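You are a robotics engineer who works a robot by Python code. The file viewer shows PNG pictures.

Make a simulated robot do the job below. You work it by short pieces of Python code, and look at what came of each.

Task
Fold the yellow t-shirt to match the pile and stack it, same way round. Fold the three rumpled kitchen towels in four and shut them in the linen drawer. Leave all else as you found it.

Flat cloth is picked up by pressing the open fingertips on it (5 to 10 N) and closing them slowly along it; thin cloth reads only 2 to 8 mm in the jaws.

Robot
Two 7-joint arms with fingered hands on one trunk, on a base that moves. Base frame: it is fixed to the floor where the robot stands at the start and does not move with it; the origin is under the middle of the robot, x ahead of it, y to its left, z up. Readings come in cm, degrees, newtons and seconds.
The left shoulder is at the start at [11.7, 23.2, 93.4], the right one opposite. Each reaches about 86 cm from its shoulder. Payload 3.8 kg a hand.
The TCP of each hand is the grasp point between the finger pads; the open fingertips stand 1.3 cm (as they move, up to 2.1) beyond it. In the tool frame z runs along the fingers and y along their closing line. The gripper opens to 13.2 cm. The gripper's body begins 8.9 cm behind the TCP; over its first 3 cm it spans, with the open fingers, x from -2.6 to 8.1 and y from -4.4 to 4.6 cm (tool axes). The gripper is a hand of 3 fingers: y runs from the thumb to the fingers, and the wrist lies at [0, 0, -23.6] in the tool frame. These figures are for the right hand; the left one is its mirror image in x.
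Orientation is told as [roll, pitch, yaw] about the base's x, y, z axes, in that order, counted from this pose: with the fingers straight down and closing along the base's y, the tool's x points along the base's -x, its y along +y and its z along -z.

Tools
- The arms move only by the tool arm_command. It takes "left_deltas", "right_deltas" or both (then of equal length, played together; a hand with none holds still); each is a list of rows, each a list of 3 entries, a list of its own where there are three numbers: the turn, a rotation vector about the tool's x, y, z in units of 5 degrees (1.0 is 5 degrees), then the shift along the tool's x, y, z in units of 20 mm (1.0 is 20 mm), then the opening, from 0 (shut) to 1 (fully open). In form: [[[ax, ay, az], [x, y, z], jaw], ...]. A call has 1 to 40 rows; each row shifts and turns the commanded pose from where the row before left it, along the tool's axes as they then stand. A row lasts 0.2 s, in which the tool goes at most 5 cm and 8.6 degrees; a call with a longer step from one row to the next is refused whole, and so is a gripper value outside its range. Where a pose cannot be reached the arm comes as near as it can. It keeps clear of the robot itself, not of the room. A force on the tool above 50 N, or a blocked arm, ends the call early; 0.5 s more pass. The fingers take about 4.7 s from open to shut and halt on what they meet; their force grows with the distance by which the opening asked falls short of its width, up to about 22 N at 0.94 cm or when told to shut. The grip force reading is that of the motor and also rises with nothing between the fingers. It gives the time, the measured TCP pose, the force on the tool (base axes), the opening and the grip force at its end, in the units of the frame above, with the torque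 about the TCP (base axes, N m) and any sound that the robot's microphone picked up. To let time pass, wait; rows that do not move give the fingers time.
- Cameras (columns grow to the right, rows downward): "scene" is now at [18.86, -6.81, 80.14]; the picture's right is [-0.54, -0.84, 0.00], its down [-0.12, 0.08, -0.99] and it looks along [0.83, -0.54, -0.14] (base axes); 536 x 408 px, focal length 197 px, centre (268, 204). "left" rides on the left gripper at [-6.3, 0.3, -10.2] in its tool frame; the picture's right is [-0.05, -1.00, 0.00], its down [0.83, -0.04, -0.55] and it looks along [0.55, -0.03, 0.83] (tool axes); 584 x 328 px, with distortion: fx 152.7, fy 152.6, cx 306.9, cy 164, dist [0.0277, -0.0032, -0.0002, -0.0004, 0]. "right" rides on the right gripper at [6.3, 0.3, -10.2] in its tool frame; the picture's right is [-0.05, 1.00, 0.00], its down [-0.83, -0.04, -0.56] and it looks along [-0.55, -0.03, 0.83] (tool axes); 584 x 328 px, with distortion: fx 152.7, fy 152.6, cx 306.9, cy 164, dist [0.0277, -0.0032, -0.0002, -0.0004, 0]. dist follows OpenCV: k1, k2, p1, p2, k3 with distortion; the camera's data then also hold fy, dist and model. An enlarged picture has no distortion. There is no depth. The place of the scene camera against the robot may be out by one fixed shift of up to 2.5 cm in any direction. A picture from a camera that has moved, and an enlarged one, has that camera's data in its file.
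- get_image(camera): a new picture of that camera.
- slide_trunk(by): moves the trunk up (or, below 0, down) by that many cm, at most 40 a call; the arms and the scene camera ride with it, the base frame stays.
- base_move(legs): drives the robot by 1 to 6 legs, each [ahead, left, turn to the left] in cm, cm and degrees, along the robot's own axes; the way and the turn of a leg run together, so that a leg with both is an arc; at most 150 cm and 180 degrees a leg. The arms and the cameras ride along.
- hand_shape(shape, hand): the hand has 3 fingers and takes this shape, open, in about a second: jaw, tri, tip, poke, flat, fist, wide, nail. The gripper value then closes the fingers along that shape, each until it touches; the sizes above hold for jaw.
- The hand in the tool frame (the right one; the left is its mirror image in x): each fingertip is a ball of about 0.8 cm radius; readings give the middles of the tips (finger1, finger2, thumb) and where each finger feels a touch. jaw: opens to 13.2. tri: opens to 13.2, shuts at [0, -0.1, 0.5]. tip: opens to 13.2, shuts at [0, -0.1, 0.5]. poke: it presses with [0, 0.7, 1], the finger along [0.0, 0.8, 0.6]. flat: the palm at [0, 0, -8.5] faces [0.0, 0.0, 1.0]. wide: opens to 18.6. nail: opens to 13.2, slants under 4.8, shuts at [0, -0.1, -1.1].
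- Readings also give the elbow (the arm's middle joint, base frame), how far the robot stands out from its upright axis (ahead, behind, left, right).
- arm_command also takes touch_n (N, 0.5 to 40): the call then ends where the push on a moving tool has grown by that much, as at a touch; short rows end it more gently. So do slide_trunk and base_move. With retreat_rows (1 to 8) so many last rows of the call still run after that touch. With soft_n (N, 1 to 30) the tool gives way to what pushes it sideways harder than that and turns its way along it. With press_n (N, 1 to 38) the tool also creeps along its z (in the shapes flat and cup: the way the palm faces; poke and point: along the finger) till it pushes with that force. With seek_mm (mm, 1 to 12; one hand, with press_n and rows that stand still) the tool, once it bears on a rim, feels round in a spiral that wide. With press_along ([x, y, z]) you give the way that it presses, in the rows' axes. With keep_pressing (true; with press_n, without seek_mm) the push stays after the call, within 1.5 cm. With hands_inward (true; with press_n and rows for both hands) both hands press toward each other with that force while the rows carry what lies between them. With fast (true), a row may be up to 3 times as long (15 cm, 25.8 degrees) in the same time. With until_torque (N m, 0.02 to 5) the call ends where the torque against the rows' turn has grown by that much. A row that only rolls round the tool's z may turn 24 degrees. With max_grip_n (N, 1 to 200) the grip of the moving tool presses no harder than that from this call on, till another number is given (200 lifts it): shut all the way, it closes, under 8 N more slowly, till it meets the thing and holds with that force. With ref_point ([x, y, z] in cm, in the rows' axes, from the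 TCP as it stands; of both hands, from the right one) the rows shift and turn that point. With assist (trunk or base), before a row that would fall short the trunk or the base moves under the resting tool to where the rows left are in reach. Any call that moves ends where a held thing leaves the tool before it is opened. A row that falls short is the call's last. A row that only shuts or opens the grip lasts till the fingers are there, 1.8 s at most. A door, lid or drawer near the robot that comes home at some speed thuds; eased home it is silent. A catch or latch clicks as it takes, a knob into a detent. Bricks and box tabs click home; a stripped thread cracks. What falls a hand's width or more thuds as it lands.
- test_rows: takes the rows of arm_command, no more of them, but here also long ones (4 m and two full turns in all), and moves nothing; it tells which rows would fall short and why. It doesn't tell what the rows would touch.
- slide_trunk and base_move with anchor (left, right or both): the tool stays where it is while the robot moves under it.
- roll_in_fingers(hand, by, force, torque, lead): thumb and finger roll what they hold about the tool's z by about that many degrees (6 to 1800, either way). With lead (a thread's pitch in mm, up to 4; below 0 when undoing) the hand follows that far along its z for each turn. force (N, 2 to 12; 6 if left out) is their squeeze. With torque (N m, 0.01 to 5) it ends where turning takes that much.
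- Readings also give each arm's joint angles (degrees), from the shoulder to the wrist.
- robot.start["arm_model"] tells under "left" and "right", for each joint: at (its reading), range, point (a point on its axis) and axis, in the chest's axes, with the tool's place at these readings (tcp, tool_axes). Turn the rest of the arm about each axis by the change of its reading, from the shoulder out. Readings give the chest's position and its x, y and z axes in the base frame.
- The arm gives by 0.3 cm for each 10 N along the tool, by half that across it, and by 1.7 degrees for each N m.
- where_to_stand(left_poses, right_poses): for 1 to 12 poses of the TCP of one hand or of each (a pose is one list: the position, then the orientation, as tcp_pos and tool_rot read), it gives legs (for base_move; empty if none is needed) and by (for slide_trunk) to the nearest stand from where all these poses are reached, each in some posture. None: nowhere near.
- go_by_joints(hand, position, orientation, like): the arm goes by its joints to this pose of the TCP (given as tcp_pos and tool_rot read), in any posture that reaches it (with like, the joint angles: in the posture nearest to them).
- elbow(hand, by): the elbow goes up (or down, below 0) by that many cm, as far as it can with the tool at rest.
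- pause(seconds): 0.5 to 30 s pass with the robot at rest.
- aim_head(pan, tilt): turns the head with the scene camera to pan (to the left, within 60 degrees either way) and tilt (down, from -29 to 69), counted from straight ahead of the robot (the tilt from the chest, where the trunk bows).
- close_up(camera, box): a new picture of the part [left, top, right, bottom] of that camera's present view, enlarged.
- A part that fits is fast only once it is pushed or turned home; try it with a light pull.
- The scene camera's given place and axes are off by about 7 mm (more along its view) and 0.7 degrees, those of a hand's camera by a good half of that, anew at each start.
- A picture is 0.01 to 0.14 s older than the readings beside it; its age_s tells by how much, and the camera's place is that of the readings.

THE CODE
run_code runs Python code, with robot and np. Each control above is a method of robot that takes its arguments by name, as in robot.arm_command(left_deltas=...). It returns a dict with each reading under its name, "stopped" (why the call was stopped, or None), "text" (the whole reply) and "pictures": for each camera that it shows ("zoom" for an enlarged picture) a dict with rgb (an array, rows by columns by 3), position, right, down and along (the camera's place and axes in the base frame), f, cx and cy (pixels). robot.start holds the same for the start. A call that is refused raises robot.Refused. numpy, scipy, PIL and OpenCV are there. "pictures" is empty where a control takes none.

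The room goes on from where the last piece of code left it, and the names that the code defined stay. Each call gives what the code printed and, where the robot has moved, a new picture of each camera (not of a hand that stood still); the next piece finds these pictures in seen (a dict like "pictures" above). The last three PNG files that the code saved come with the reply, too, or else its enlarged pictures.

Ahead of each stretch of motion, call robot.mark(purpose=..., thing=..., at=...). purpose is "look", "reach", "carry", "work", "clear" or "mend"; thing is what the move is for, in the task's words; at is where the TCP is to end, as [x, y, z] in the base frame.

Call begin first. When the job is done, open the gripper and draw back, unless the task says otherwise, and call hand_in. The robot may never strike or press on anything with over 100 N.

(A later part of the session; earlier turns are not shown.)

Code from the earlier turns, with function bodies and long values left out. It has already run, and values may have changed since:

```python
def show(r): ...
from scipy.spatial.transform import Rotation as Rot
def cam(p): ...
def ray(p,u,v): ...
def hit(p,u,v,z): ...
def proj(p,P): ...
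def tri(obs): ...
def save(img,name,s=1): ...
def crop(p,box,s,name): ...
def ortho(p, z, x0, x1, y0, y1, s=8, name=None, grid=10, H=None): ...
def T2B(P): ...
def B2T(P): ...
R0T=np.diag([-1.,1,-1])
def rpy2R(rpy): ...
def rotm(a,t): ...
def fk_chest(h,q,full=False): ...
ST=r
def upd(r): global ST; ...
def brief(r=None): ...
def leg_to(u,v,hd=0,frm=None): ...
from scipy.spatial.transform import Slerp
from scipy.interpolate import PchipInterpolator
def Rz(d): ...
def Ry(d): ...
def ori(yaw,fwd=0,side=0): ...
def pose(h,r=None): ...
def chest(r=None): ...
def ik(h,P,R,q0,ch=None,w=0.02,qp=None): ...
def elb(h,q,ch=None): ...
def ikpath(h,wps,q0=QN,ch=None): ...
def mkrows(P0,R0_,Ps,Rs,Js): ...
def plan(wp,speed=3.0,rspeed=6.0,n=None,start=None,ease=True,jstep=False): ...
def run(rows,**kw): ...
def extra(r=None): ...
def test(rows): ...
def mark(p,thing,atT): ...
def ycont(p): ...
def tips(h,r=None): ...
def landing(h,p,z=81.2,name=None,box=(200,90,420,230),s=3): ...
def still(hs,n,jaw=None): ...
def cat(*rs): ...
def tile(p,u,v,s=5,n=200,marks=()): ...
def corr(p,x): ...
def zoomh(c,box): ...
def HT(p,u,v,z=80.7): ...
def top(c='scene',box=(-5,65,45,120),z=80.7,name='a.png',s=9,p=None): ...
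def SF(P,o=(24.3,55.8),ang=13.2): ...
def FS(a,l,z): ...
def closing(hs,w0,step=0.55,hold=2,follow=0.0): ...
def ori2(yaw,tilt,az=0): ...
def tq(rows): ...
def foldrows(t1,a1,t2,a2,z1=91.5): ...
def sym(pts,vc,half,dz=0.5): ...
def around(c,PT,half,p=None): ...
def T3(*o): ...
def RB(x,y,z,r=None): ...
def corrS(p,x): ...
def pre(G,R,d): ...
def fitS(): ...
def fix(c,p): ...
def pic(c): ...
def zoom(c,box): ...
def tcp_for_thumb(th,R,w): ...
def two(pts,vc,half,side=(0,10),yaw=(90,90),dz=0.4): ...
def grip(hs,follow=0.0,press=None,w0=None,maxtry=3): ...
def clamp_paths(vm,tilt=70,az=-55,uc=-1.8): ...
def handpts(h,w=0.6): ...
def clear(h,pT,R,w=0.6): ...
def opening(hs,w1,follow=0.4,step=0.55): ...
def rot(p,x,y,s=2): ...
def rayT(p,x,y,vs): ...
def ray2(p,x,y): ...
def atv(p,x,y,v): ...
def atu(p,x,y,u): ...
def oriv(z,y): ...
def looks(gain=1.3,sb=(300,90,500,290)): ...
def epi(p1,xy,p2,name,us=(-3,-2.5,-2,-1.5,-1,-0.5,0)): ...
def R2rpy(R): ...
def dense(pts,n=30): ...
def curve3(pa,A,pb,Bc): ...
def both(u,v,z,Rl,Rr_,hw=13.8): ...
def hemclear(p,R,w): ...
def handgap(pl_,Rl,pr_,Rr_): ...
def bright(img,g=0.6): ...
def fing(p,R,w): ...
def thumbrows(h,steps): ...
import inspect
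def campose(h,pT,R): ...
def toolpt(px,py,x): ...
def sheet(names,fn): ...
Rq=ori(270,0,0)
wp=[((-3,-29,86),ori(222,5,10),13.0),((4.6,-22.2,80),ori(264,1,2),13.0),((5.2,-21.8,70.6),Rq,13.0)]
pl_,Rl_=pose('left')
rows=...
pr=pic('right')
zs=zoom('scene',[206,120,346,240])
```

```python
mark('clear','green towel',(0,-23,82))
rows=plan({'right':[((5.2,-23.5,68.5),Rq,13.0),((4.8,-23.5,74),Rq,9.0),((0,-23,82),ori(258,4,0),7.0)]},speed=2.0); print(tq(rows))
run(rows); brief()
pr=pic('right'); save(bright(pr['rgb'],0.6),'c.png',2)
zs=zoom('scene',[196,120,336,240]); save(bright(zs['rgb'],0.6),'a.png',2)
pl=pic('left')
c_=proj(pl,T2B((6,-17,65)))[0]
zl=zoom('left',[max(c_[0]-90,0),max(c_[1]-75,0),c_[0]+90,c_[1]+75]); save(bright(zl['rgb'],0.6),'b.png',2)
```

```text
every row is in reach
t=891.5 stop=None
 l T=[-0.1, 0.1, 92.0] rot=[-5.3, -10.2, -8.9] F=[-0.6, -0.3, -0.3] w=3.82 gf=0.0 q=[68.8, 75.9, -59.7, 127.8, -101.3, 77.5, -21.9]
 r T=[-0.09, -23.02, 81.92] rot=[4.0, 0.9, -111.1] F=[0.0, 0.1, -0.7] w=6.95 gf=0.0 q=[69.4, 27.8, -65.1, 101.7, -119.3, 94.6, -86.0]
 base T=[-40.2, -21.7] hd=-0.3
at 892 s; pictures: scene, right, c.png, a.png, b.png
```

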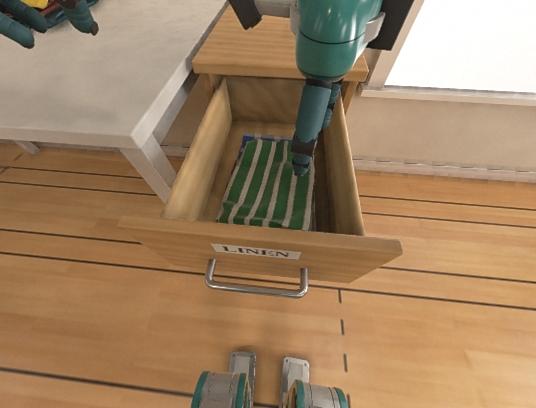

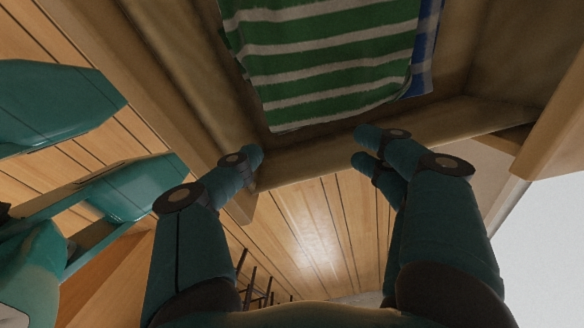

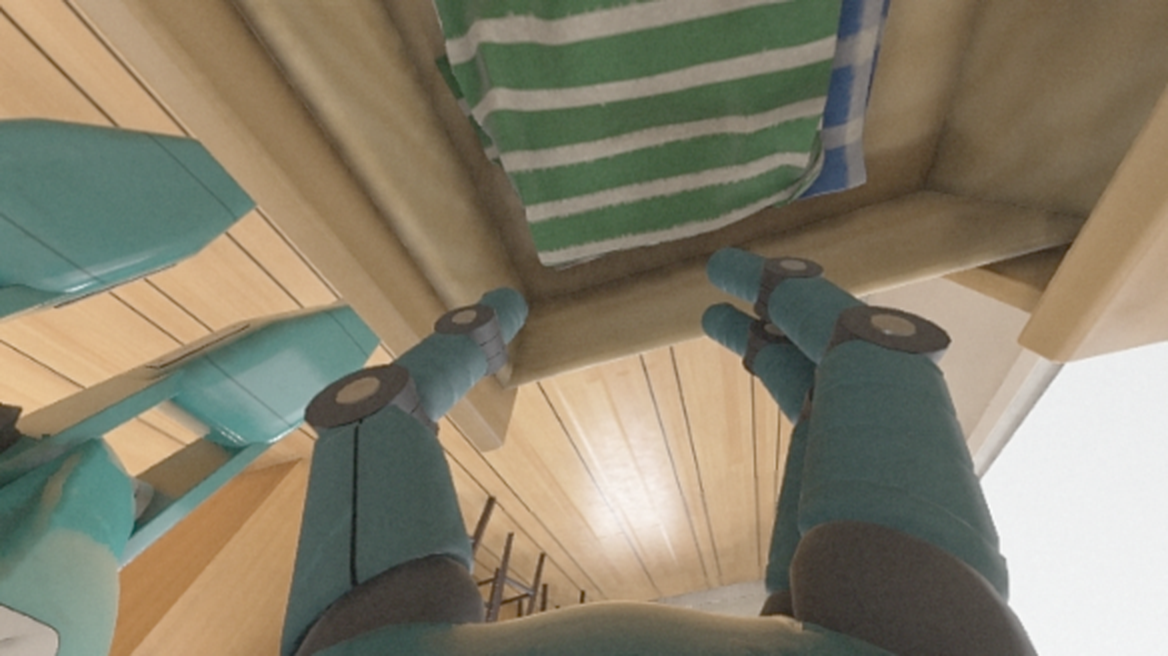

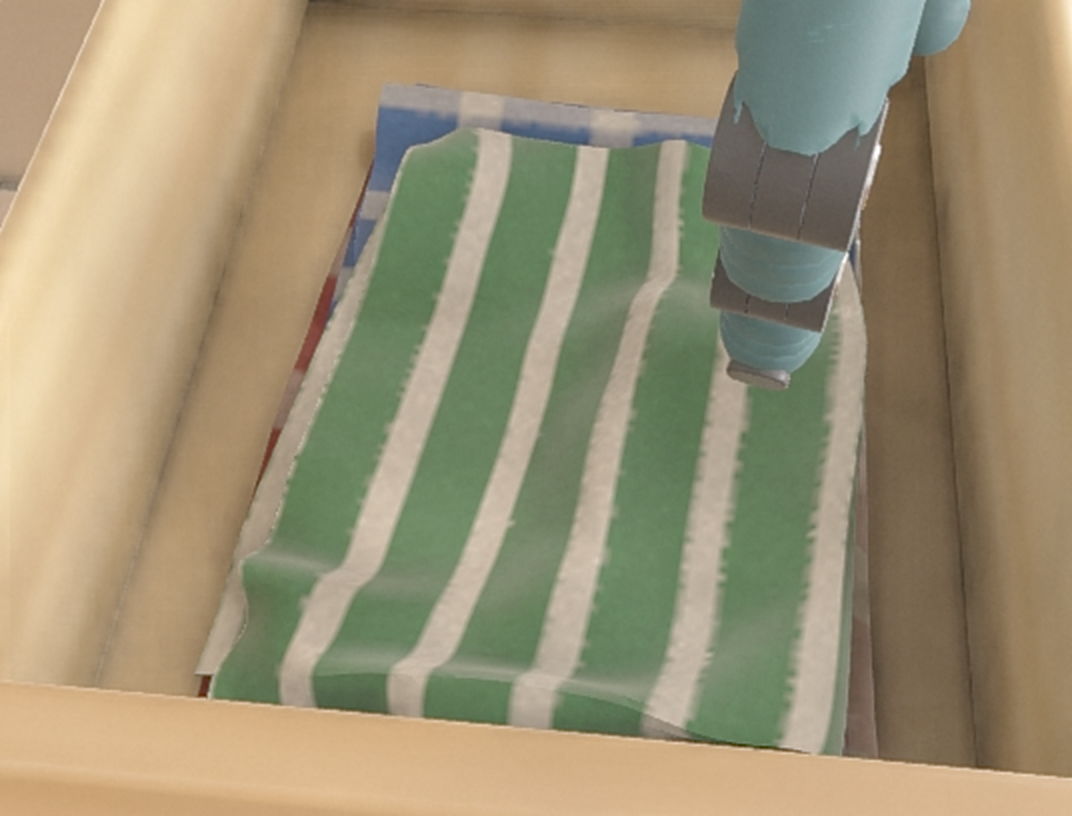

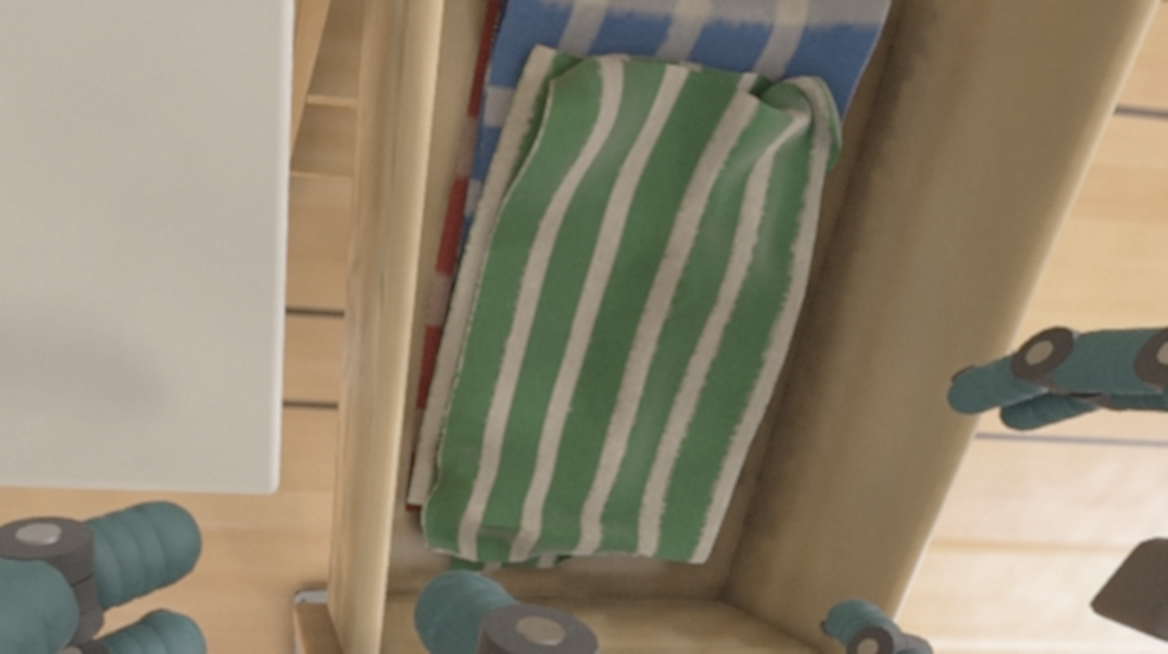

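```python
for nm,a,b in [('s1 far',(493,131),(612,57)),('s2 far',(593,148),(677,67)),('s3 far',(675,141),(750,75)),('s4 near',(662,725),(648,553)),('s5 near',(800,748),(700,561)),('lower corner',(197,672),(408,502)),('s3 near ridge',(537,678),(592,530))]:
    print(nm,T3((zs,a[0]/2,a[1]/2),(zl,b[0]/2,b[1]/2)))
for nm,px in {'outer corner':(428,545),'inner corner':(450,568)}.items():
    print(nm,[HT(zl,px[0]/2,px[1]/2,z).round(1).tolist() for z in (63.3,64.5,65.5)])
ps=pic('scene')
zb=zoom('scene',[190,225,330,315]); save(bright(zb['rgb'],0.8),'a.png',2)
print([HT(ps,x,y,68.5).round(1) for x,y in [(212,284),(256,289),(300,293)]])
print([HT(ps,x,y,77.5).round(1) for x,y in [(117,226),(122,215),(400,239),(403,253)]])
```

```text
s1 far (array([ 16.5, -14.6,  66.6]), [0.19, 0.19])
s2 far (array([ 16.6, -18. ,  66.1]), [0.14, 0.14])
s3 far (array([ 16.2, -20.9,  67.1]), [0.25, 0.25])
s4 near (array([ -5.7, -21.9,  67.5]), [0.22, 0.22])
s5 near (array([ -6. , -25.2,  67.6]), [0.16, 0.16])
lower corner (array([-3.8, -8.6, 63.7]), [0.02, 0.02])
s3 near ridge (array([ -4.5, -18.6,  66.9]), [0.13, 0.13])
outer corner [[-6.5, -10.3, 63.3], [-6.2, -9.9, 64.5], [-5.9, -9.6, 65.5]]
inner corner [[-8.0, -11.9, 63.3], [-7.6, -11.5, 64.5], [-7.3, -11.1, 65.5]]
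[array([-16.2, -12.3,  68.5]), array([-16.2, -18.4,  68.5]), array([-16. , -24.4,  68.5])]
[array([-12.7,  -2.6,  77.5]), array([-11.3,  -2.5,  77.5]), array([-10.8, -33.8,  77.5]), array([-12.3, -33.8,  77.5])]
at 892 s; pictures: a.png
```

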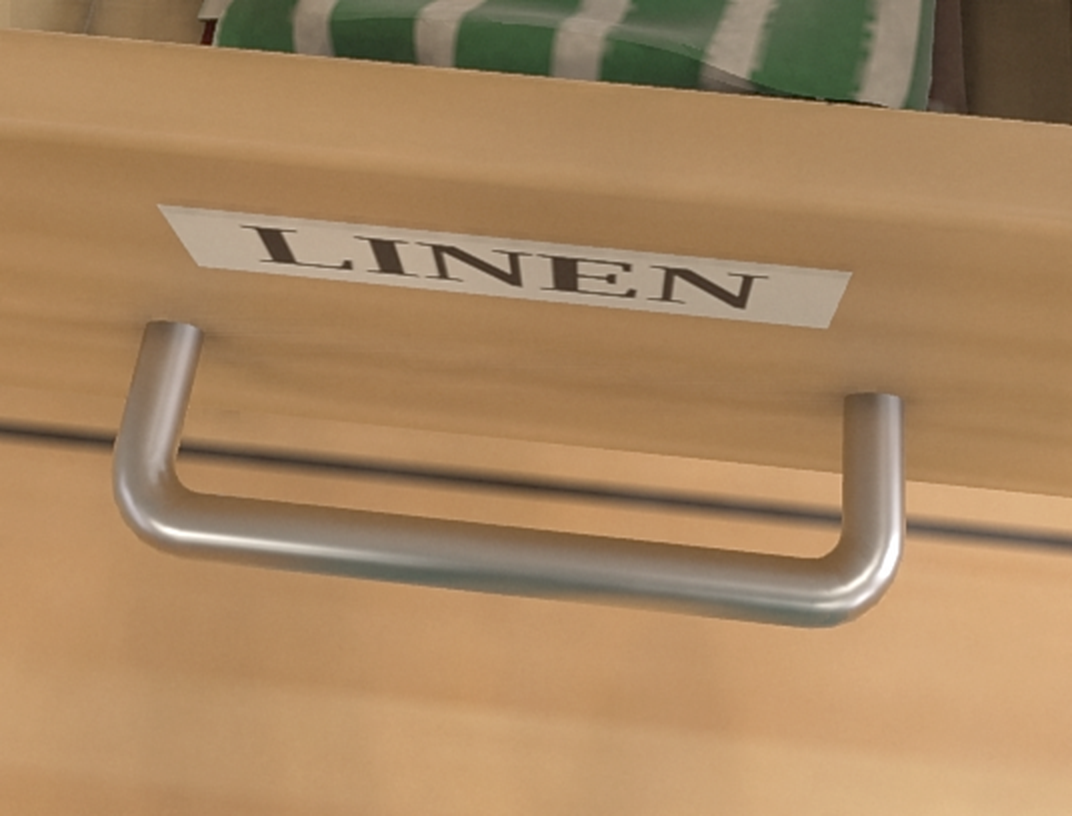

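```python
def hp2(h='right',w=1.0):
    s=1 if h=='right' else -1; o=w/2+0.85; P=[]
    for x in (1.2,-1.2):
        P+=[(x,o,0.45,0.82),(x,o+0.9,-1.0,0.95),(x,(o+0.9+4.5)/2,-2.25,1.0),(x,4.5,-3.5,1.2),(x,4.0,-6,1.15),(x,3.4,-8.5,1.3)]
    P+=[(0,-o,0.42,0.82),(0,-o-0.9,-1.0,0.95),(0,-(o+0.9+4.5)/2,-2.25,1.0),(0,-4.5,-3.5,1.2),(0,-4.0,-6,1.15),(0,-3.4,-8.5,1.3)]
    P+=[tuple(x) for x in handpts(h,w)[15:]]
    P+=[(-s*5,0,-12.5,1.3),(-s*5,0,-15,1.3)]
    return np.array(P)
def pushgeo(R,face,v,z,w=1.0):
    H=hp2('right',w); D=np.array([B2T(T2B((0,0,0))+R@x[:3]) for x in H])
    fr=D[:,0]+H[:,3]; on=(z+D[:,2]<77.5); i=np.argmax(np.where(on,fr,-99))
    u=face-fr[i]; C=D+np.array([u,v,z])
    bar=np.sqrt((C[:,0]-(face-3.6))**2+(C[:,2]-68.5)**2+np.maximum(np.abs(C[:,1]+18.3)-6.5,0)**2)-H[:,3]-0.6
    top=np.sqrt(np.maximum(face-1.0-C[:,0],0)**2+np.maximum(np.maximum(77.5-C[:,2],C[:,2]-80.5),0)**2)-H[:,3]
    return round(u,2),int(i),C[i].round(1).tolist(),'bar %.1f top %.1f'%(bar.min(),top.min())
for t_,az in [(45,35),(50,35),(55,35),(55,45),(60,30),(60,15),(65,15),(70,15)]:
    R_=ori2(270,t_,az)
    print(t_,az,pushgeo(R_,-12.4,-19,73.3))
for t0,az0,v0 in [(55,35,-19),(55,45,-20),(50,45,-20),(60,45,-21)]:
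    Ra=ori2(270,t0,az0); Rb=ori2(270,63,15)
    wp=[((-11,-26,84),ori2(262,20,20),1.0),((-17,-24,80),ori2(270,t0-12,az0-5),1.0),((-16,v0,73.5),Ra,1.0),((-13.5,v0,73.3),Ra,1.0),((21.2,v0,73.3),Rb,1.0)]
    rows=plan({'right':wp},speed=4,rspeed=8)
    print(t0,az0,v0,len(rows['right_deltas']),tq(rows))
```

```text
45 35 (np.float64(-14.95), 6, [-13.2, -19.3, 73.9], 'bar 2.2 top -0.9')
50 35 (np.float64(-14.9), 6, [-13.2, -19.3, 74.0], 'bar 2.1 top -0.6')
55 35 (np.float64(-14.84), 6, [-13.2, -19.3, 74.1], 'bar 2.0 top -0.3')
55 45 (np.float64(-14.88), 6, [-13.2, -19.0, 74.1], 'bar 2.0 top -0.4')
60 30 (np.float64(-14.74), 6, [-13.2, -19.5, 74.2], 'bar 1.8 top -0.0')
60 15 (np.float64(-14.56), 6, [-13.2, -19.9, 74.2], 'bar 1.8 top 0.1')
65 15 (np.float64(-14.48), 6, [-13.2, -19.9, 74.3], 'bar 1.6 top 0.4')
70 15 (np.float64(-14.39), 6, [-13.2, -19.9, 74.4], 'bar 1.3 top 0.6')
55 35 -19 21 right hand would fall short: row 5, 6, 7, 8, 9, 10 (row 5: the arm would meet the robot's body; short by 0.4 cm and 1.0 degrees; another posture of th
55 45 -20 22 right hand would fall short: row 6, 7, 8, 9, 10, 11 (row 6: the arm would meet the robot's body; short by 1.8 cm and 8.0 degrees; another posture of t
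50 45 -20 21 right hand would fall short: row 6, 7, 8, 9, 10 (row 6: the arm would meet the robot's body; short by 2.0 cm and 8.0 degrees; another posture of the a
60 45 -21 22 right hand would fall short: row 6, 7, 8, 9, 10, 11 (row 6: the arm would meet the robot's body; short by 1.7 cm and 8.0 degrees; another posture of t
at 892 s; pictures: scene
```

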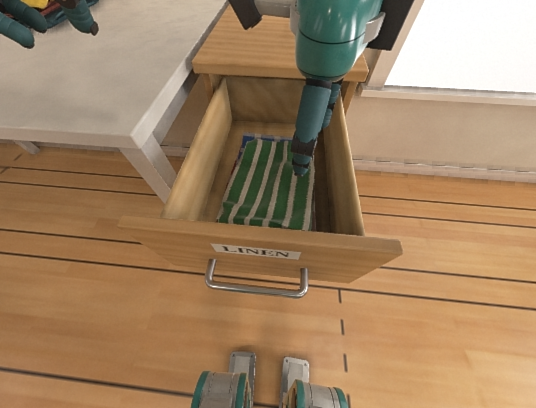

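```python
print(B2T((0,0,0)).round(1))
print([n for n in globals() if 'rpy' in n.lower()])
def R2rpy_(R): return Rot.from_matrix(R@R0T.T).as_euler('xyz',degrees=True).round(1).tolist()
print(R2rpy_(pose('right')[1]),ST['right_tool_rot'])
for az0,t0,t1,az1 in [(15,60,66,10),(0,62,66,0),(25,55,66,10)]:
    P=[((-18,-19,73.5),ori2(270,t0,az0)),((-14.5,-19,73),ori2(270,t0,az0)),((3,-19,73),ori2(270,(t0+t1)/2,(az0+az1)/2)),((20.5,-19,73),ori2(270,t1,az1))]
    r=robot.where_to_stand(right_poses=[[float(x) for x in T2B(p)]+R2rpy_(R) for p,R in P])
    print(az0,r.get('legs'),r.get('by'),r['text'][:300])
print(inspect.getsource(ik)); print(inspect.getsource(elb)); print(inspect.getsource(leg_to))
```

```text
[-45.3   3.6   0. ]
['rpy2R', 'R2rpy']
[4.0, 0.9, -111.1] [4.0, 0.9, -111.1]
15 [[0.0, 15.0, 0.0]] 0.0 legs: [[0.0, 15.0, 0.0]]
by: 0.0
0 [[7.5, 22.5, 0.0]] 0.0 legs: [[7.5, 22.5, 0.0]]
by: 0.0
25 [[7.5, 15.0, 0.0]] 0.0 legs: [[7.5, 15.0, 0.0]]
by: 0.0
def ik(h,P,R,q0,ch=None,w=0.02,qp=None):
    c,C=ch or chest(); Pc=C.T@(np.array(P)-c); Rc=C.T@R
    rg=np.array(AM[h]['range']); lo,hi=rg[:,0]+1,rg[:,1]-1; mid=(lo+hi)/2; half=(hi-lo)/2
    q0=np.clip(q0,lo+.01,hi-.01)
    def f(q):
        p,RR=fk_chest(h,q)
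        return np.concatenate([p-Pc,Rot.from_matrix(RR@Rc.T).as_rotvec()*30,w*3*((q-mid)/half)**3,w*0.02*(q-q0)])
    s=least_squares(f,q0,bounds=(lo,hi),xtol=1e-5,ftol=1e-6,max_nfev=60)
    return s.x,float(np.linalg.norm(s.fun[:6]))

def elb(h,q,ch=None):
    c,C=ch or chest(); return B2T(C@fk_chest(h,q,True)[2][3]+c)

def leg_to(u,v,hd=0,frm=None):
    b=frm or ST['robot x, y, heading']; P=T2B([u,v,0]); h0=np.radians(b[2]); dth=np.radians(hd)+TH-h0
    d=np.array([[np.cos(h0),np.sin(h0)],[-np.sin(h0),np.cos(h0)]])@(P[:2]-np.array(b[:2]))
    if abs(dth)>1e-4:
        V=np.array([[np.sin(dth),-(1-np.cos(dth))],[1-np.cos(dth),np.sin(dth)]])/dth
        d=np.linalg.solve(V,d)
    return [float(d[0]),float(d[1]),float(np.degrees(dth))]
at 892 s; pictures: scene
```

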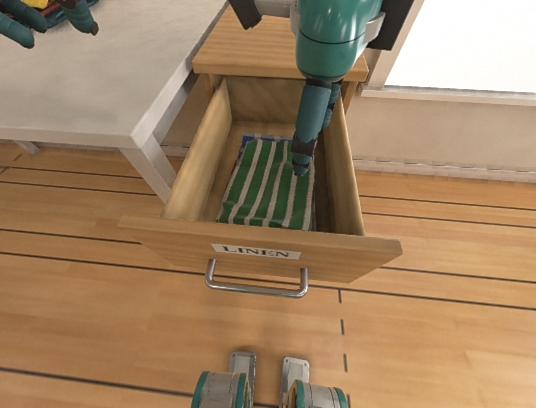

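```python
c0,C0=chest()
for bu,bv in [(-44,-2),(-47,-3)]:
    d=T2B((bu,bv,0))-T2B((-40.2,-21.7,0)); ch=(c0+d,C0)
    print(bu,bv)
    ikpath('right',[((0,-23,82),ori(258,4,0)),((-11,-22,84),ori2(268,28,10)),((-18,-20,80),ori2(270,48,12)),((-17,-19,73),ori2(270,58,12)),((3,-19,73),ori2(270,62,8)),((20.3,-19,72.8),ori2(270,68,5))],q0=ST['right_joint angles'],ch=ch)
for t_,az,z in [(58,12,72.8),(68,5,72.8),(68,5,72.4),(72,5,72.8),(66,0,72.5)]:
    print(t_,az,z,pushgeo(ori2(270,t_,az),-12.4,-19,z))
```

```text
-44 -2
r [  0 -23  82] q [  65.   59.  -66.  108. -110.   81. -105.] err 0.00 elbow [-18. -48. 110.]
r [-11 -22  84] q [   9.   26.  -17.  143. -163.  105. -151.] err 1.27 elbow [-40. -40.  88.]
r [-18 -20  80] q [ -28.   28.  -13.  143. -163.   49. -171.] err 5.52 elbow [-61. -41.  94.]
r [-17 -19  73] q [ -28.   30.  -18.  128. -163.   24. -171.] err 7.17 elbow [-61. -41.  94.]
r [  3 -19  73] q [   2.   21.  -15.  106. -163.   31. -171.] err 5.98 elbow [-44. -37.  87.]
r [ 20.3 -19.   72.8] q [  29.   16.  -15.   67. -163.   15. -171.] err 5.18 elbow [-28. -33.  88.]
-47 -3
r [  0 -23  82] q [  70.   56.  -68.  101. -108.   79. -108.] err 0.00 elbow [-19. -47. 111.]
r [-11 -22  84] q [  60.   69.  -76.  142. -147.   76.  -94.] err 0.00 elbow [-25. -53. 111.]
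r [-18 -20  80] q [ -21.   25.  -13.  143. -163.   57. -171.] err 5.33 elbow [-60. -40.  91.]
r [-17 -19  73] q [ -23.   29.  -18.  126. -163.   28. -171.] err 7.15 elbow [-61. -42.  92.]
r [  3 -19  73] q [   7.   20.  -15.  101. -163.   31. -171.] err 6.02 elbow [-44. -38.  86.]
r [ 20.3 -19.   72.8] q [  36.   14.  -15.   57. -163.   11. -171.] err 4.95 elbow [-28. -32.  90.]
58 12 72.8 (np.float64(-14.54), 6, [-13.2, -19.9, 73.7], 'bar 1.4 top 0.2')
68 5 72.8 (np.float64(-14.24), 6, [-13.2, -20.1, 73.9], 'bar 1.0 top 0.7')
68 5 72.4 (np.float64(-14.24), 6, [-13.2, -20.1, 73.5], 'bar 0.6 top 0.9')
72 5 72.8 (np.float64(-14.17), 6, [-13.2, -20.1, 73.9], 'bar 0.6 top 0.9')
66 0 72.5 (np.float64(-14.18), 6, [-13.2, -20.2, 73.6], 'bar 0.8 top 0.8')
at 892 s; pictures: none, as the robot has not moved
```

```python
for t_,az,z in [(45,25,73.3),(50,30,73.3),(55,20,73.3),(60,10,73.3),(65,5,73.3),(65,15,73.3)]:
    print(t_,az,z,pushgeo(ori2(180,t_,az),-12.4,-19,z))
for t0,az0,v0 in [(45,25,-20),(50,30,-21),(40,30,-22),(55,35,-22)]:
    Ra=ori2(180,t0,az0); Rb=ori2(180,63,15)
    wp=[((-10,-27,84),ori2(225,15,20),1.0),((-16.5,-25,80.5),ori2(190,t0-12,az0),1.0),((-15.5,v0,73.5),Ra,1.0),((-13.7,v0,73.3),Ra,1.0),((21.0,v0,73.3),Rb,1.0)]
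    rows=plan({'right':wp},speed=4,rspeed=8)
    print(t0,az0,v0,len(rows['right_deltas']),tq(rows))
for bu,bv in [(-44,-2),(-48,-8),(-52,-12)]:
    d=T2B((bu,bv,0))-T2B((-40.2,-21.7,0)); ch=(c0+d,C0)
    print(bu,bv)
    ikpath('right',[((0,-23,82),ori(258,4,0)),((-10,-22,84),ori2(225,20,10)),((-16.5,-20,80.5),ori2(190,42,12)),((-16,-19,73.3),ori2(180,55,12)),((3,-19,73.3),ori2(180,60,8)),((21,-19,73.3),ori2(180,65,5))],q0=ST['right_joint angles'],ch=ch)
```

```text
45 25 73.3 (np.float64(-14.85), 0, [-13.2, -19.7, 73.8], 'bar 2.4 top 0.1')
50 30 73.3 (np.float64(-14.86), 0, [-13.2, -19.6, 73.9], 'bar 2.5 top 0.1')
55 20 73.3 (np.float64(-14.67), 0, [-13.2, -19.9, 74.0], 'bar 2.4 top 1.0')
60 10 73.3 (np.float64(-14.43), 0, [-13.2, -20.2, 74.1], 'bar 2.5 top 1.7')
65 5 73.3 (np.float64(-14.25), 0, [-13.2, -20.3, 74.2], 'bar 2.5 top 1.9')
65 15 73.3 (np.float64(-14.45), 0, [-13.2, -20.1, 74.2], 'bar 2.5 top 1.7')
45 25 -20 21 right hand would fall short: row 7, 8, 9, 10 (row 7: joint 4, 5 at its end (1 is at the shoulder); short by 1.7 cm and 7.0 degrees; another posture of
50 30 -21 21 right hand would fall short: row 6, 7, 8, 10, 11 (row 6: joint 4 at its end (1 is at the shoulder); short by 0.9 cm and 3.0 degrees; another posture o
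40 30 -22 20 right hand would fall short: row 7, 8, 9, 15, 16, 17, 18, 19, 20 (row 7: the arm would meet the robot's body; short by 1.1 cm and 4.0 degrees; another
55 35 -22 21 right hand would fall short: row 6, 7, 8, 9, 10, 11 (row 6: joint 4, 5 at its end (1 is at the shoulder); short by 1.0 cm and 4.0 degrees; another pos
-44 -2
r [  0 -23  82] q [  65.   59.  -66.  108. -110.   81. -105.] err 0.00 elbow [-18. -48. 110.]
r [-10 -22  84] q [  55.   69.  -67.  142. -135.   80.  -58.] err 0.00 elbow [-23. -53. 110.]
r [-16.5 -20.   80.5] q [ -34.  -22.   -2.  143. -163.   65. -142.] err 3.22 elbow [-60. -14.  93.]
r [-16.  -19.   73.3] q [ -38.   -8.  -12.  128. -160.   33. -125.] err 0.00 elbow [-64. -20.  93.]
r [  3.  -19.   73.3] q [  -2.  -22.   10.  108. -163.   38. -132.] err 0.51 elbow [-46. -15.  87.]
r [ 21.  -19.   73.3] q [  36.  -22.   39.   72. -163.   26. -144.] err 0.00 elbow [-29. -14.  90.]
-48 -8
r [  0 -23  82] q [  75.   49.  -73.   97. -107.   79. -104.] err 0.00 elbow [-17. -48. 111.]
r [-10 -22  84] q [  73.   58.  -81.  132. -131.   77.  -50.] err 0.00 elbow [-20. -53. 113.]
r [-16.5 -20.   80.5] q [ 113.    8. -146.  141. -163.   85.   73.] err 1.19 elbow [-14. -22. 122.]
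r [-16.  -19.   73.3] q [  94.    1. -146.  124. -163.  101.   78.] err 3.41 elbow [-15. -22. 110.]
r [  3.  -19.   73.3] q [ 100.   10. -146.   99. -163.   73.   70.] err 4.04 elbow [-13. -26. 115.]
r [ 21.  -19.   73.3] q [  90.    9. -146.   52. -163.   42.   60.] err 2.83 elbow [-14. -27. 109.]
-52 -12
r [  0 -23  82] q [  78.   39.  -73.   83. -106.   79. -108.] err 0.00 elbow [-19. -47. 111.]
r [-10 -22  84] q [  80.   51.  -84.  122. -127.   75.  -50.] err 0.00 elbow [-21. -52. 113.]
r [-16.5 -20.   80.5] q [ 112.   16. -140.  134. -163.   77.   61.] err 0.00 elbow [-17. -30. 123.]
r [-16.  -19.   73.3] q [  99.   -0. -146.  118. -163.   92.   78.] err 1.72 elbow [-19. -25. 112.]
r [  3.  -19.   73.3] q [ 100.    8. -146.   89. -163.   65.   69.] err 2.38 elbow [-17. -28. 114.]
r [ 21.  -19.   73.3] q [  81.    2. -146.   26. -163.   27.   56.] err 0.44 elbow [-21. -29. 103.]
at 892 s; pictures: scene
```

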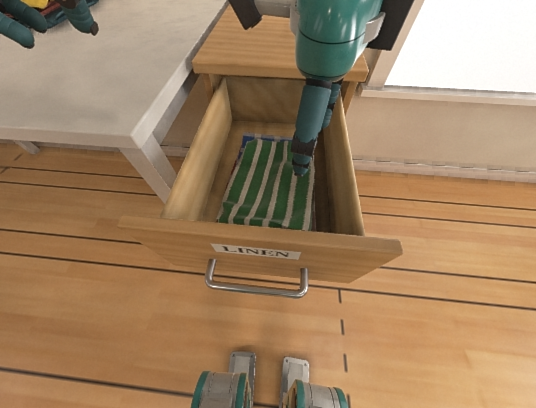

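```python
import itertools
res=[]
for v0,yaw,fwd,side in [(-22,180,20,28),(-24,180,20,25),(-24,180,25,30),(-24,180,15,25),(-26,180,20,22),(-22,180,15,32),(-24,195,20,28)]:
    Ra=ori(yaw,fwd,side); Rb=ori(180,38,10)
    ga=pushgeo(Ra,-12.4,v0,72.5); gb=pushgeo(Rb,22.3,v0,72.5)
    wp=[((-9,-28,83.5),ori(225,8,16),1.0),((-16,v0-4,80.5),ori(yaw+5,fwd-6,side-2),1.0),((ga[0]-1.5,v0,73),Ra,1.0),((ga[0],v0,72.5),Ra,1.0),((gb[0]+0.5,v0,72.5),Rb,1.0)]
    rows=plan({'right':wp},speed=4,rspeed=8)
    print(v0,yaw,fwd,side,ga,gb[0],gb[3],'\n    ',tq(rows))
```

```text
-22 180 20 28 (np.float64(-14.61), 0, [-13.2, -23.1, 71.9], 'bar 1.2 top -0.3') 20.18 bar 1.4 top 1.9 
     right hand would fall short: row 13 (row 13: joint 5 at its end (1 is at the shoulder); short by 2.5 cm and 2.0 degrees; another posture of the arm re
-24 180 20 25 (np.float64(-14.6), 0, [-13.2, -25.1, 72.0], 'bar 1.3 top -0.0') 20.18 bar 1.4 top 1.9 
     right hand would fall short: row 13 (row 13: joint 5 at its end (1 is at the shoulder); short by 2.4 cm and 2.0 degrees; another posture of the arm re
-24 180 25 30 (np.float64(-14.64), 0, [-13.2, -25.1, 72.0], 'bar 1.2 top -0.0') 20.18 bar 1.4 top 1.9 
     right hand would fall short: row 10, 13, 14 (row 10: joint 4, 5 at its end (1 is at the shoulder); short by 0.7 cm and 4.0 degrees; another posture of
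-24 180 15 25 (np.float64(-14.57), 0, [-13.2, -25.1, 71.8], 'bar 1.4 top -0.1') 20.18 bar 1.4 top 1.9 
     every row is in reach
-26 180 20 22 (np.float64(-14.59), 0, [-13.2, -27.2, 72.0], 'bar 2.1 top 0.3') 20.18 bar 2.3 top 1.9 
     right hand would fall short: row 10, 13 (row 10: joint 4, 5, 6 at its end (1 is at the shoulder); short by 0.6 cm and 3.0 degrees; another posture of 
-22 180 15 32 (np.float64(-14.59), 0, [-13.2, -23.0, 71.7], 'bar 1.3 top -0.9') 20.18 bar 1.4 top 1.9 
     every row is in reach
-24 195 20 28 (np.float64(-14.97), 3, [-13.6, -29.4, 74.3], 'bar 1.3 top 0.4') 20.18 bar 1.4 top 1.9 
     right hand would fall short: row 11, 12 (row 11: joint 5 at its end (1 is at the shoulder); short by 1.8 cm and 1.0 degrees; another posture of the ar
at 892 s; pictures: scene
```

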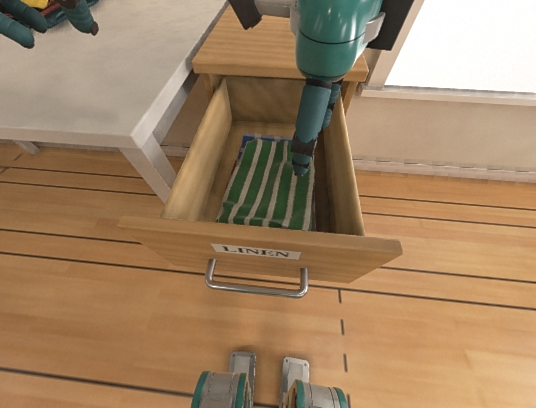

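```python
Ra=ori(180,14,25); Rb=ori(180,34,14); v0=-24
ga=pushgeo(Ra,-12.4,v0,72.8,1.4); gb=pushgeo(Rb,22.3,v0,72.6,1.4); print(ga,gb)
wp=[((-8.5,-26.5,83.5),ori(225,6,15),1.4),((-15.6,-26.5,81.0),ori(188,9,22),1.4),((-16.2,-24.8,76.0),ori(181,13,25),1.4),((-15.7,v0,72.8),Ra,1.4)]
rows=plan({'right':wp},speed=2.5,rspeed=7)
full=plan({'right':wp+[((ga[0],v0,72.8),Ra,1.4),((-4,v0,72.8),ori(180,17,23),1.4),((gb[0]+1.2,v0,72.6),Rb,1.4)]},speed=3.2,rspeed=8)
print(len(rows['right_deltas']),tq(rows),len(full['right_deltas']),tq(full))
# clearance of the hand from the drawer front along the approach
p_,R_=pose('right'); H=hp2('right',1.4); out=[]
for a,s,j in rows['right_deltas']:
    p_=p_+R_@(np.array(s)*2); R_=R_@Rot.from_rotvec(np.radians(np.array(a)*5)).as_matrix()
    C=np.array([B2T(p_+R_@x[:3]) for x in H]); lo=np.array([-12.6,-33.8,60]); hi=np.array([-9.4,-2.4,77.5])
    out.append(round(float((np.linalg.norm(np.maximum(np.maximum(lo-C,C-hi),0),axis=1)-H[:,3]).min()),1))
print(out,B2T(p_).round(1))
```

```text
(np.float64(-14.57), 0, [-13.2, -25.3, 72.0], 'bar 1.6 top 0.1') (np.float64(20.13), 0, [21.5, -25.5, 72.6], 'bar 1.5 top 1.8')
17 every row is in reach 26 every row is in reach
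[7.4, 6.8, 6.0, 5.4, 5.0, 4.7, 4.3, 4.0, 3.6, 3.4, 3.1, 2.6, 1.7, 1.3, 1.4, 1.1, 0.9] [-15.7 -24.   72.8]
at 892 s; pictures: scene
```

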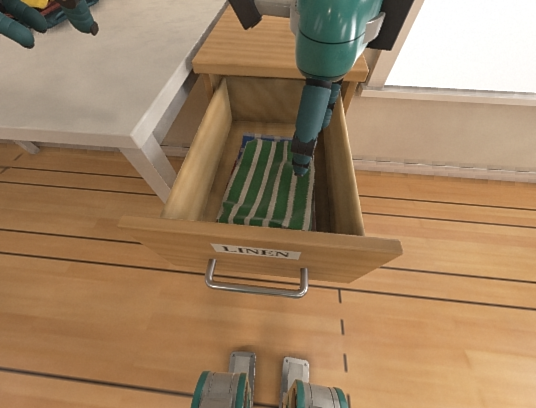

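```python
mark('reach','linen drawer',(-15.7,v0,72.8))
run(rows); brief()
print([B2T(t).round(1) for t in tips('right')])
ps=pic('scene'); save(bright(ps['rgb'],0.8),'a.png',2)
pr=pic('right'); save(bright(pr['rgb'],0.7),'b.png',2)
```

```text
t=895.3 stop=None
 l T=[-0.1, 0.1, 92.0] rot=[-5.3, -10.2, -8.9] F=[-0.4, -0.5, -0.4] w=3.82 gf=0.2 q=[68.8, 75.9, -59.7, 127.8, -101.3, 77.5, -21.9]
 r T=[-15.77, -23.97, 72.67] rot=[-25.4, 13.5, 168.0] F=[-0.3, 0.3, -0.2] w=1.48 gf=0.1 q=[20.0, 34.8, -58.9, 129.8, -160.5, 74.3, -16.4]
 base T=[-40.2, -21.7] hd=-0.3
[array([-14.5, -25.2,  71.9]), array([-16.8, -25. ,  71.3]), array([-15.8, -22.4,  73. ])]
at 895 s; pictures: scene, right, a.png, b.png
```

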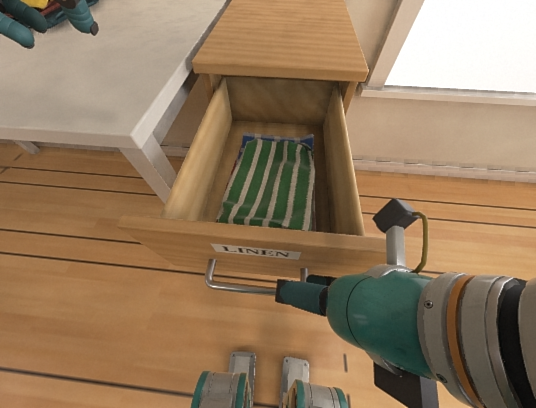

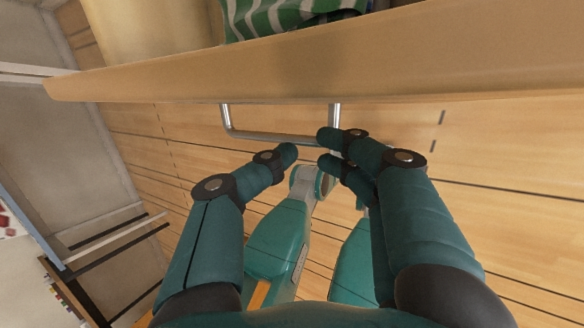

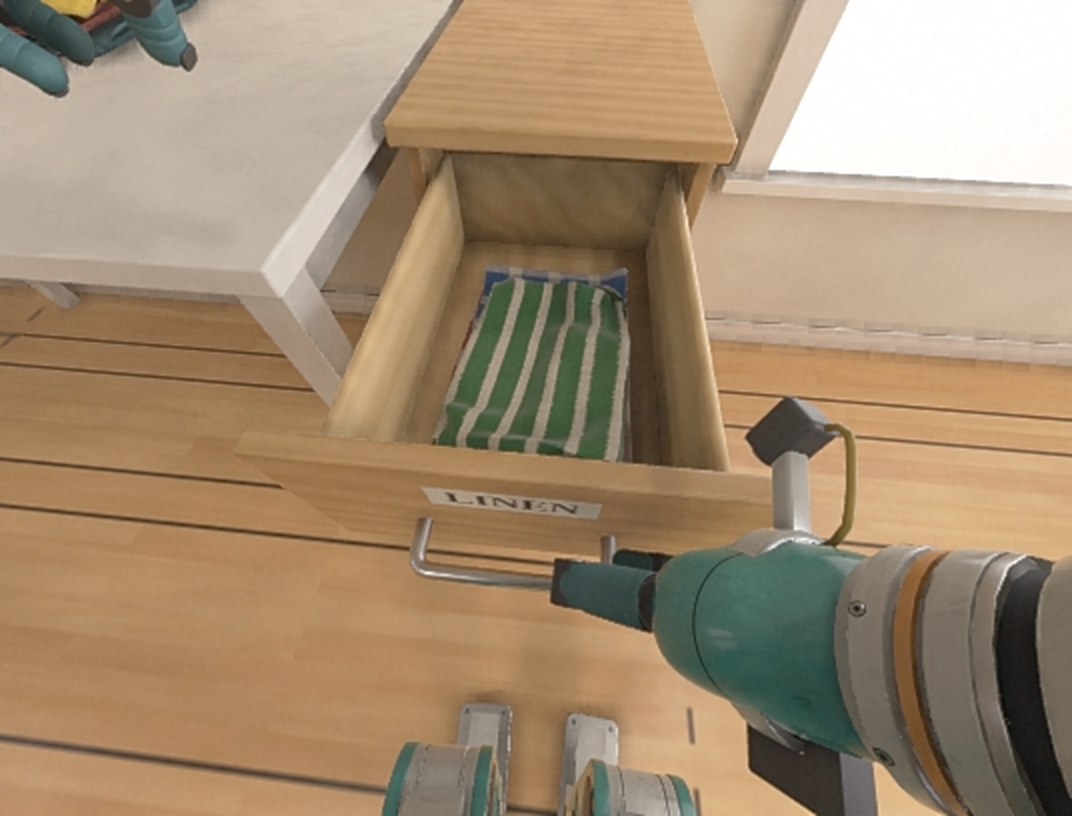

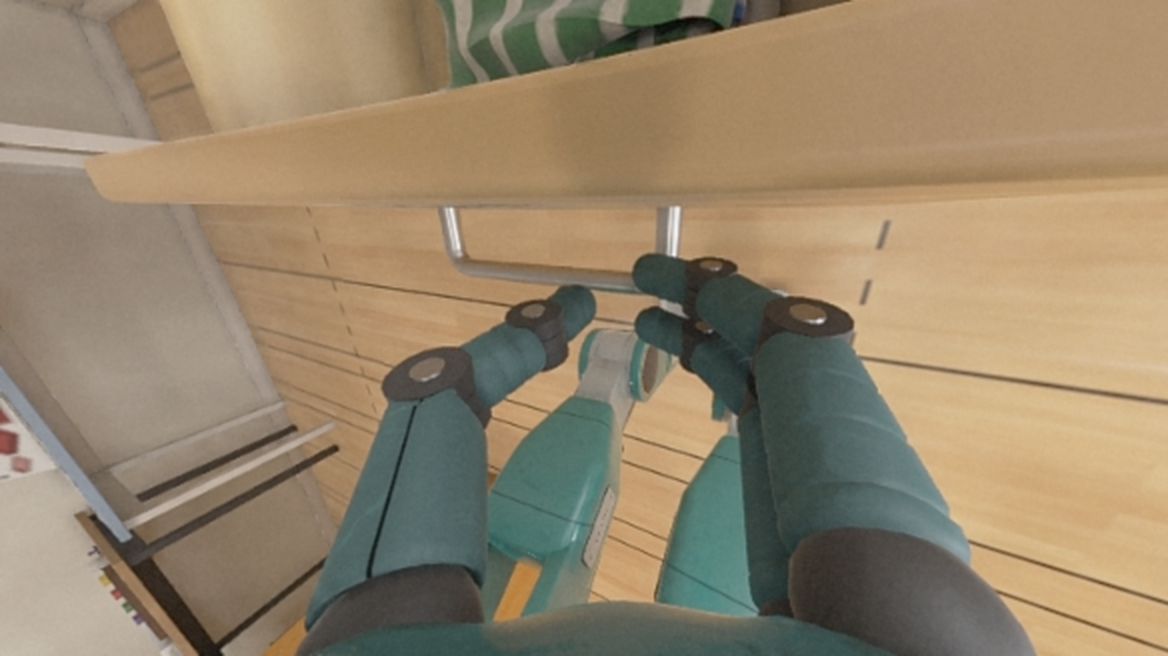

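```python
wp=[((-14.0,v0,72.8),Ra,1.4),((-3,v0,72.8),ori(180,15,23),1.4),((7,v0,72.7),ori(180,24,19),1.4),((17.2,v0,72.6),Rb,1.4)]
# hand-made timing: gentle first contact, steady middle, easing out
P0,R0_=pose('right'); Ps=np.array([P0]+[T2B(x[0]) for x in wp]); Rs=[R0_]+[x[1] for x in wp]
t=np.concatenate([[0],np.cumsum(np.linalg.norm(np.diff(Ps,axis=0),axis=1))])
stp=np.array([0.4,0.5,0.5,0.7,1.1,1.5]+[1.9]*12+[1.7,1.4,1.1,0.8,0.5]); ts=np.cumsum(stp)/stp.sum()*t[-1]; ts[-1]=t[-1]
rows={'right_deltas':mkrows(P0,R0_,PchipInterpolator(t,Ps)(ts),Slerp(t,Rot.from_matrix(Rs))(ts).as_matrix(),np.full(len(ts),1.4/13.2))}
s=tq(rows); print(s)
if s.startswith('every'):
    mark('work','linen drawer',(20.2,v0,72.6))
    run(rows); brief(); print([l for l in ST['text'].split('\n') if 'sound' in l])
    ps=pic('scene'); save(bright(ps['rgb'],0.8),'a.png',2)
    pr=pic('right'); save(bright(pr['rgb'],0.7),'b.png',2)
```

```text
every row is in reach
t=900.3 stop=None
 l T=[-0.11, 0.1, 92.0] rot=[-5.3, -10.2, -8.9] F=[-0.3, -0.5, -0.5] w=3.82 gf=0.1 q=[68.9, 76.1, -59.6, 127.9, -101.3, 77.5, -21.8]
 r T=[17.08, -24.1, 72.71] rot=[-16.0, 33.4, 165.9] F=[-3.5, 1.9, -1.3] w=1.40 gf=0.1 q=[49.9, 22.0, -51.4, 79.5, -157.7, 57.7, -29.3]
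 base T=[-40.2, -21.7] hd=-0.3
[]
at 900 s; pictures: scene, right, a.png, b.png
```

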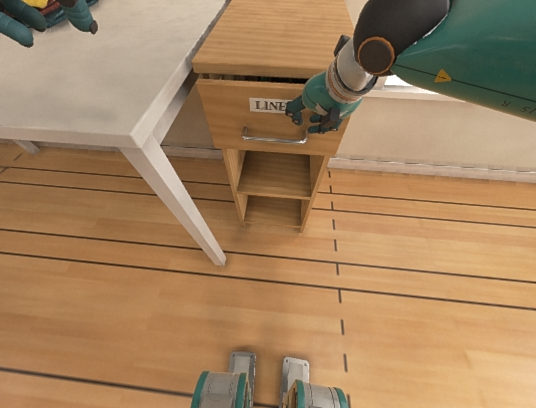

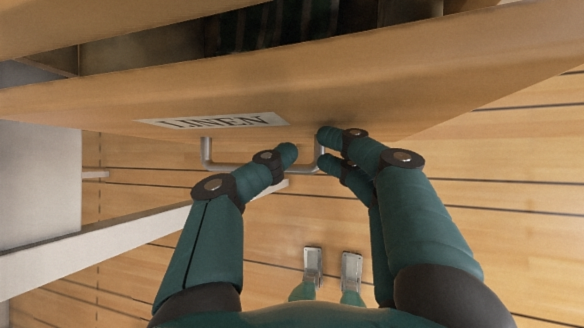

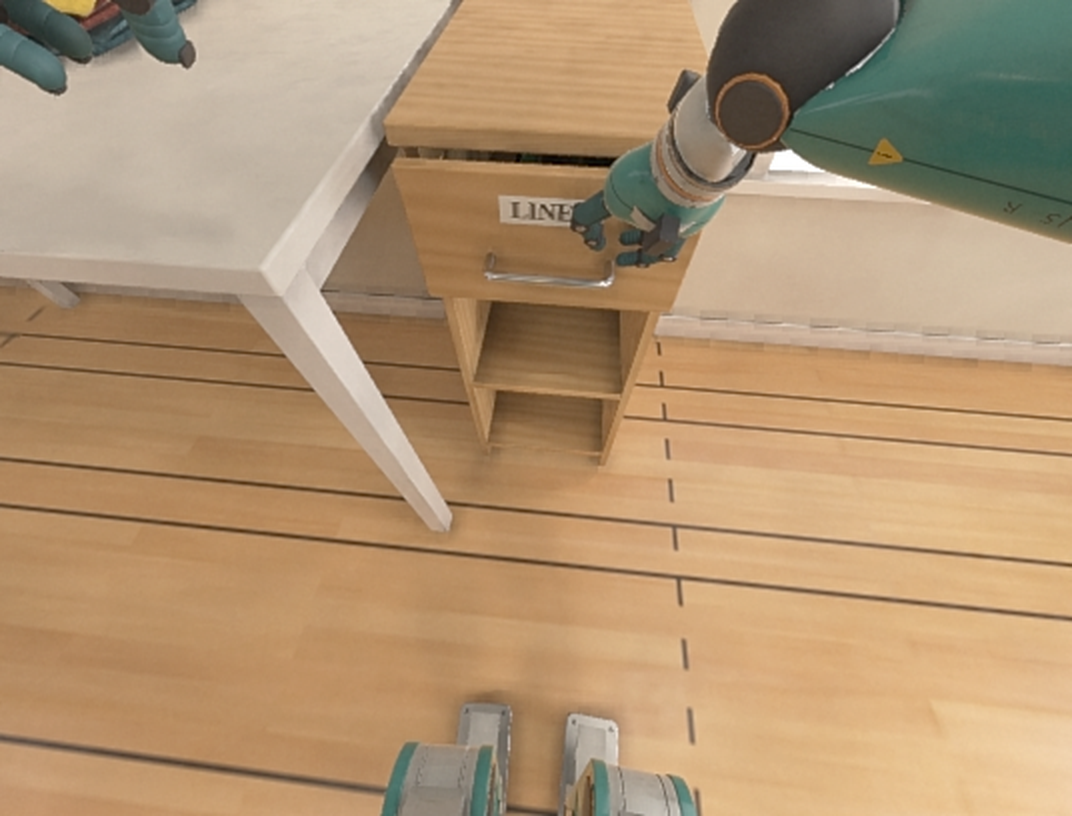

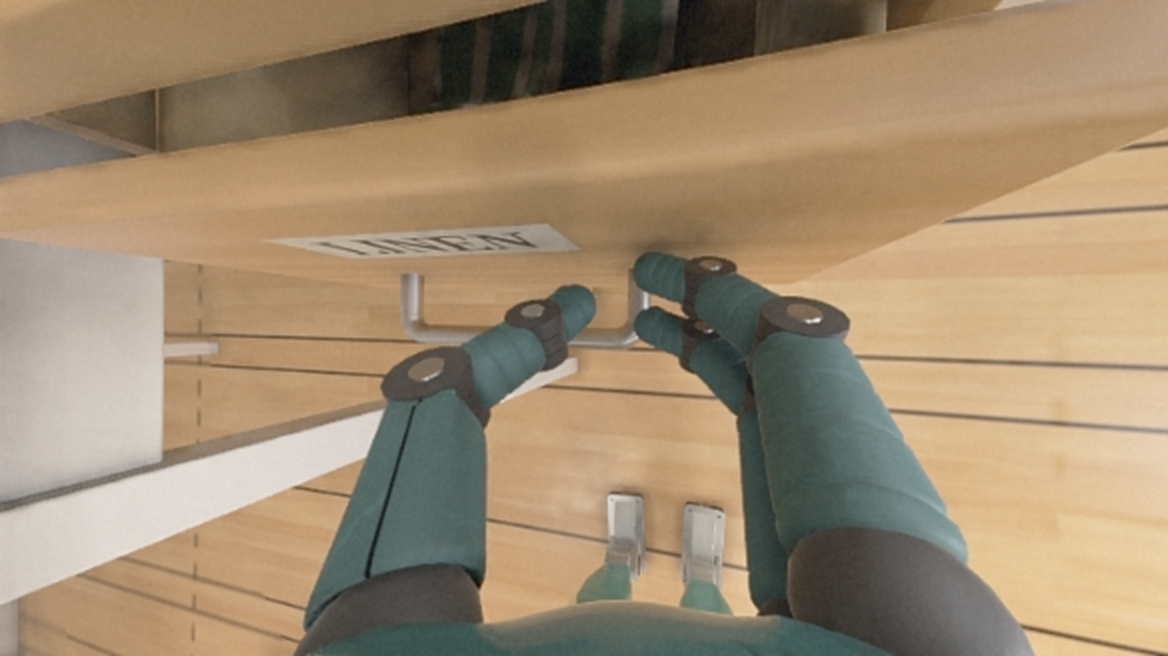

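```python
rows=plan({'right':[((22.2,v0,72.6),Rb,1.4)]},speed=0.3,ease=False)
print(tq(rows))
run(rows,touch_n=6); brief(); print(ST['text'][:300]); print([l for l in ST['text'].split('\n') if 'sound' in l or 'heard' in l])
zs=zoom('scene',[180,40,380,180]); save(bright(zs['rgb'],0.8),'a.png',2)
pr=pic('right'); save(bright(pr['rgb'],0.7),'b.png',2)
```

```text
every row is in reach
STOPPED stopped in row 13 (right hand): the force on the tool changed by as much as was asked; the commanded pose now lies on the row's line, as far along as the tool got
t=903.3 stop=stopped in row 13 (right hand): the force on the tool changed by as much as was asked; the commanded pose now lies on the row's line, as far along as the tool got
 l T=[-0.12, 0.1, 92.0] rot=[-5.3, -10.2, -8.9] F=[-0.3, -0.5, -0.3] w=3.82 gf=0.0 q=[68.9, 76.1, -59.6, 127.9, -101.3, 77.5, -21.8]
 r T=[19.97, -24.16, 72.63] rot=[-15.5, 33.7, 165.9] F=[-2.1, 0.7, 0.5] w=1.51 gf=0.0 q=[53.5, 20.1, -51.3, 71.5, -155.2, 54.4, -32.0]
 base T=[-40.2, -21.7] hd=-0.3
time_s: 903.3
left_tcp_pos: [44.0, -10.68, 92.0]
left_tool_rot: [-5.3, -10.2, -8.9]
left_wrist_force: [-0.3, -0.5, -0.3]
left_wrist_torque: [0.08, -0.05, 0.03]
left_gripper_width: 3.82
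left_gripper_force: 0.0
left_shape: tip
left_fingertips: [[-1.16, 2.87, 0.62], [1.21, 2.77, 0.59], [-0.01, -2.87, 0
[]
at 903 s; pictures: scene, right, a.png, b.png
```

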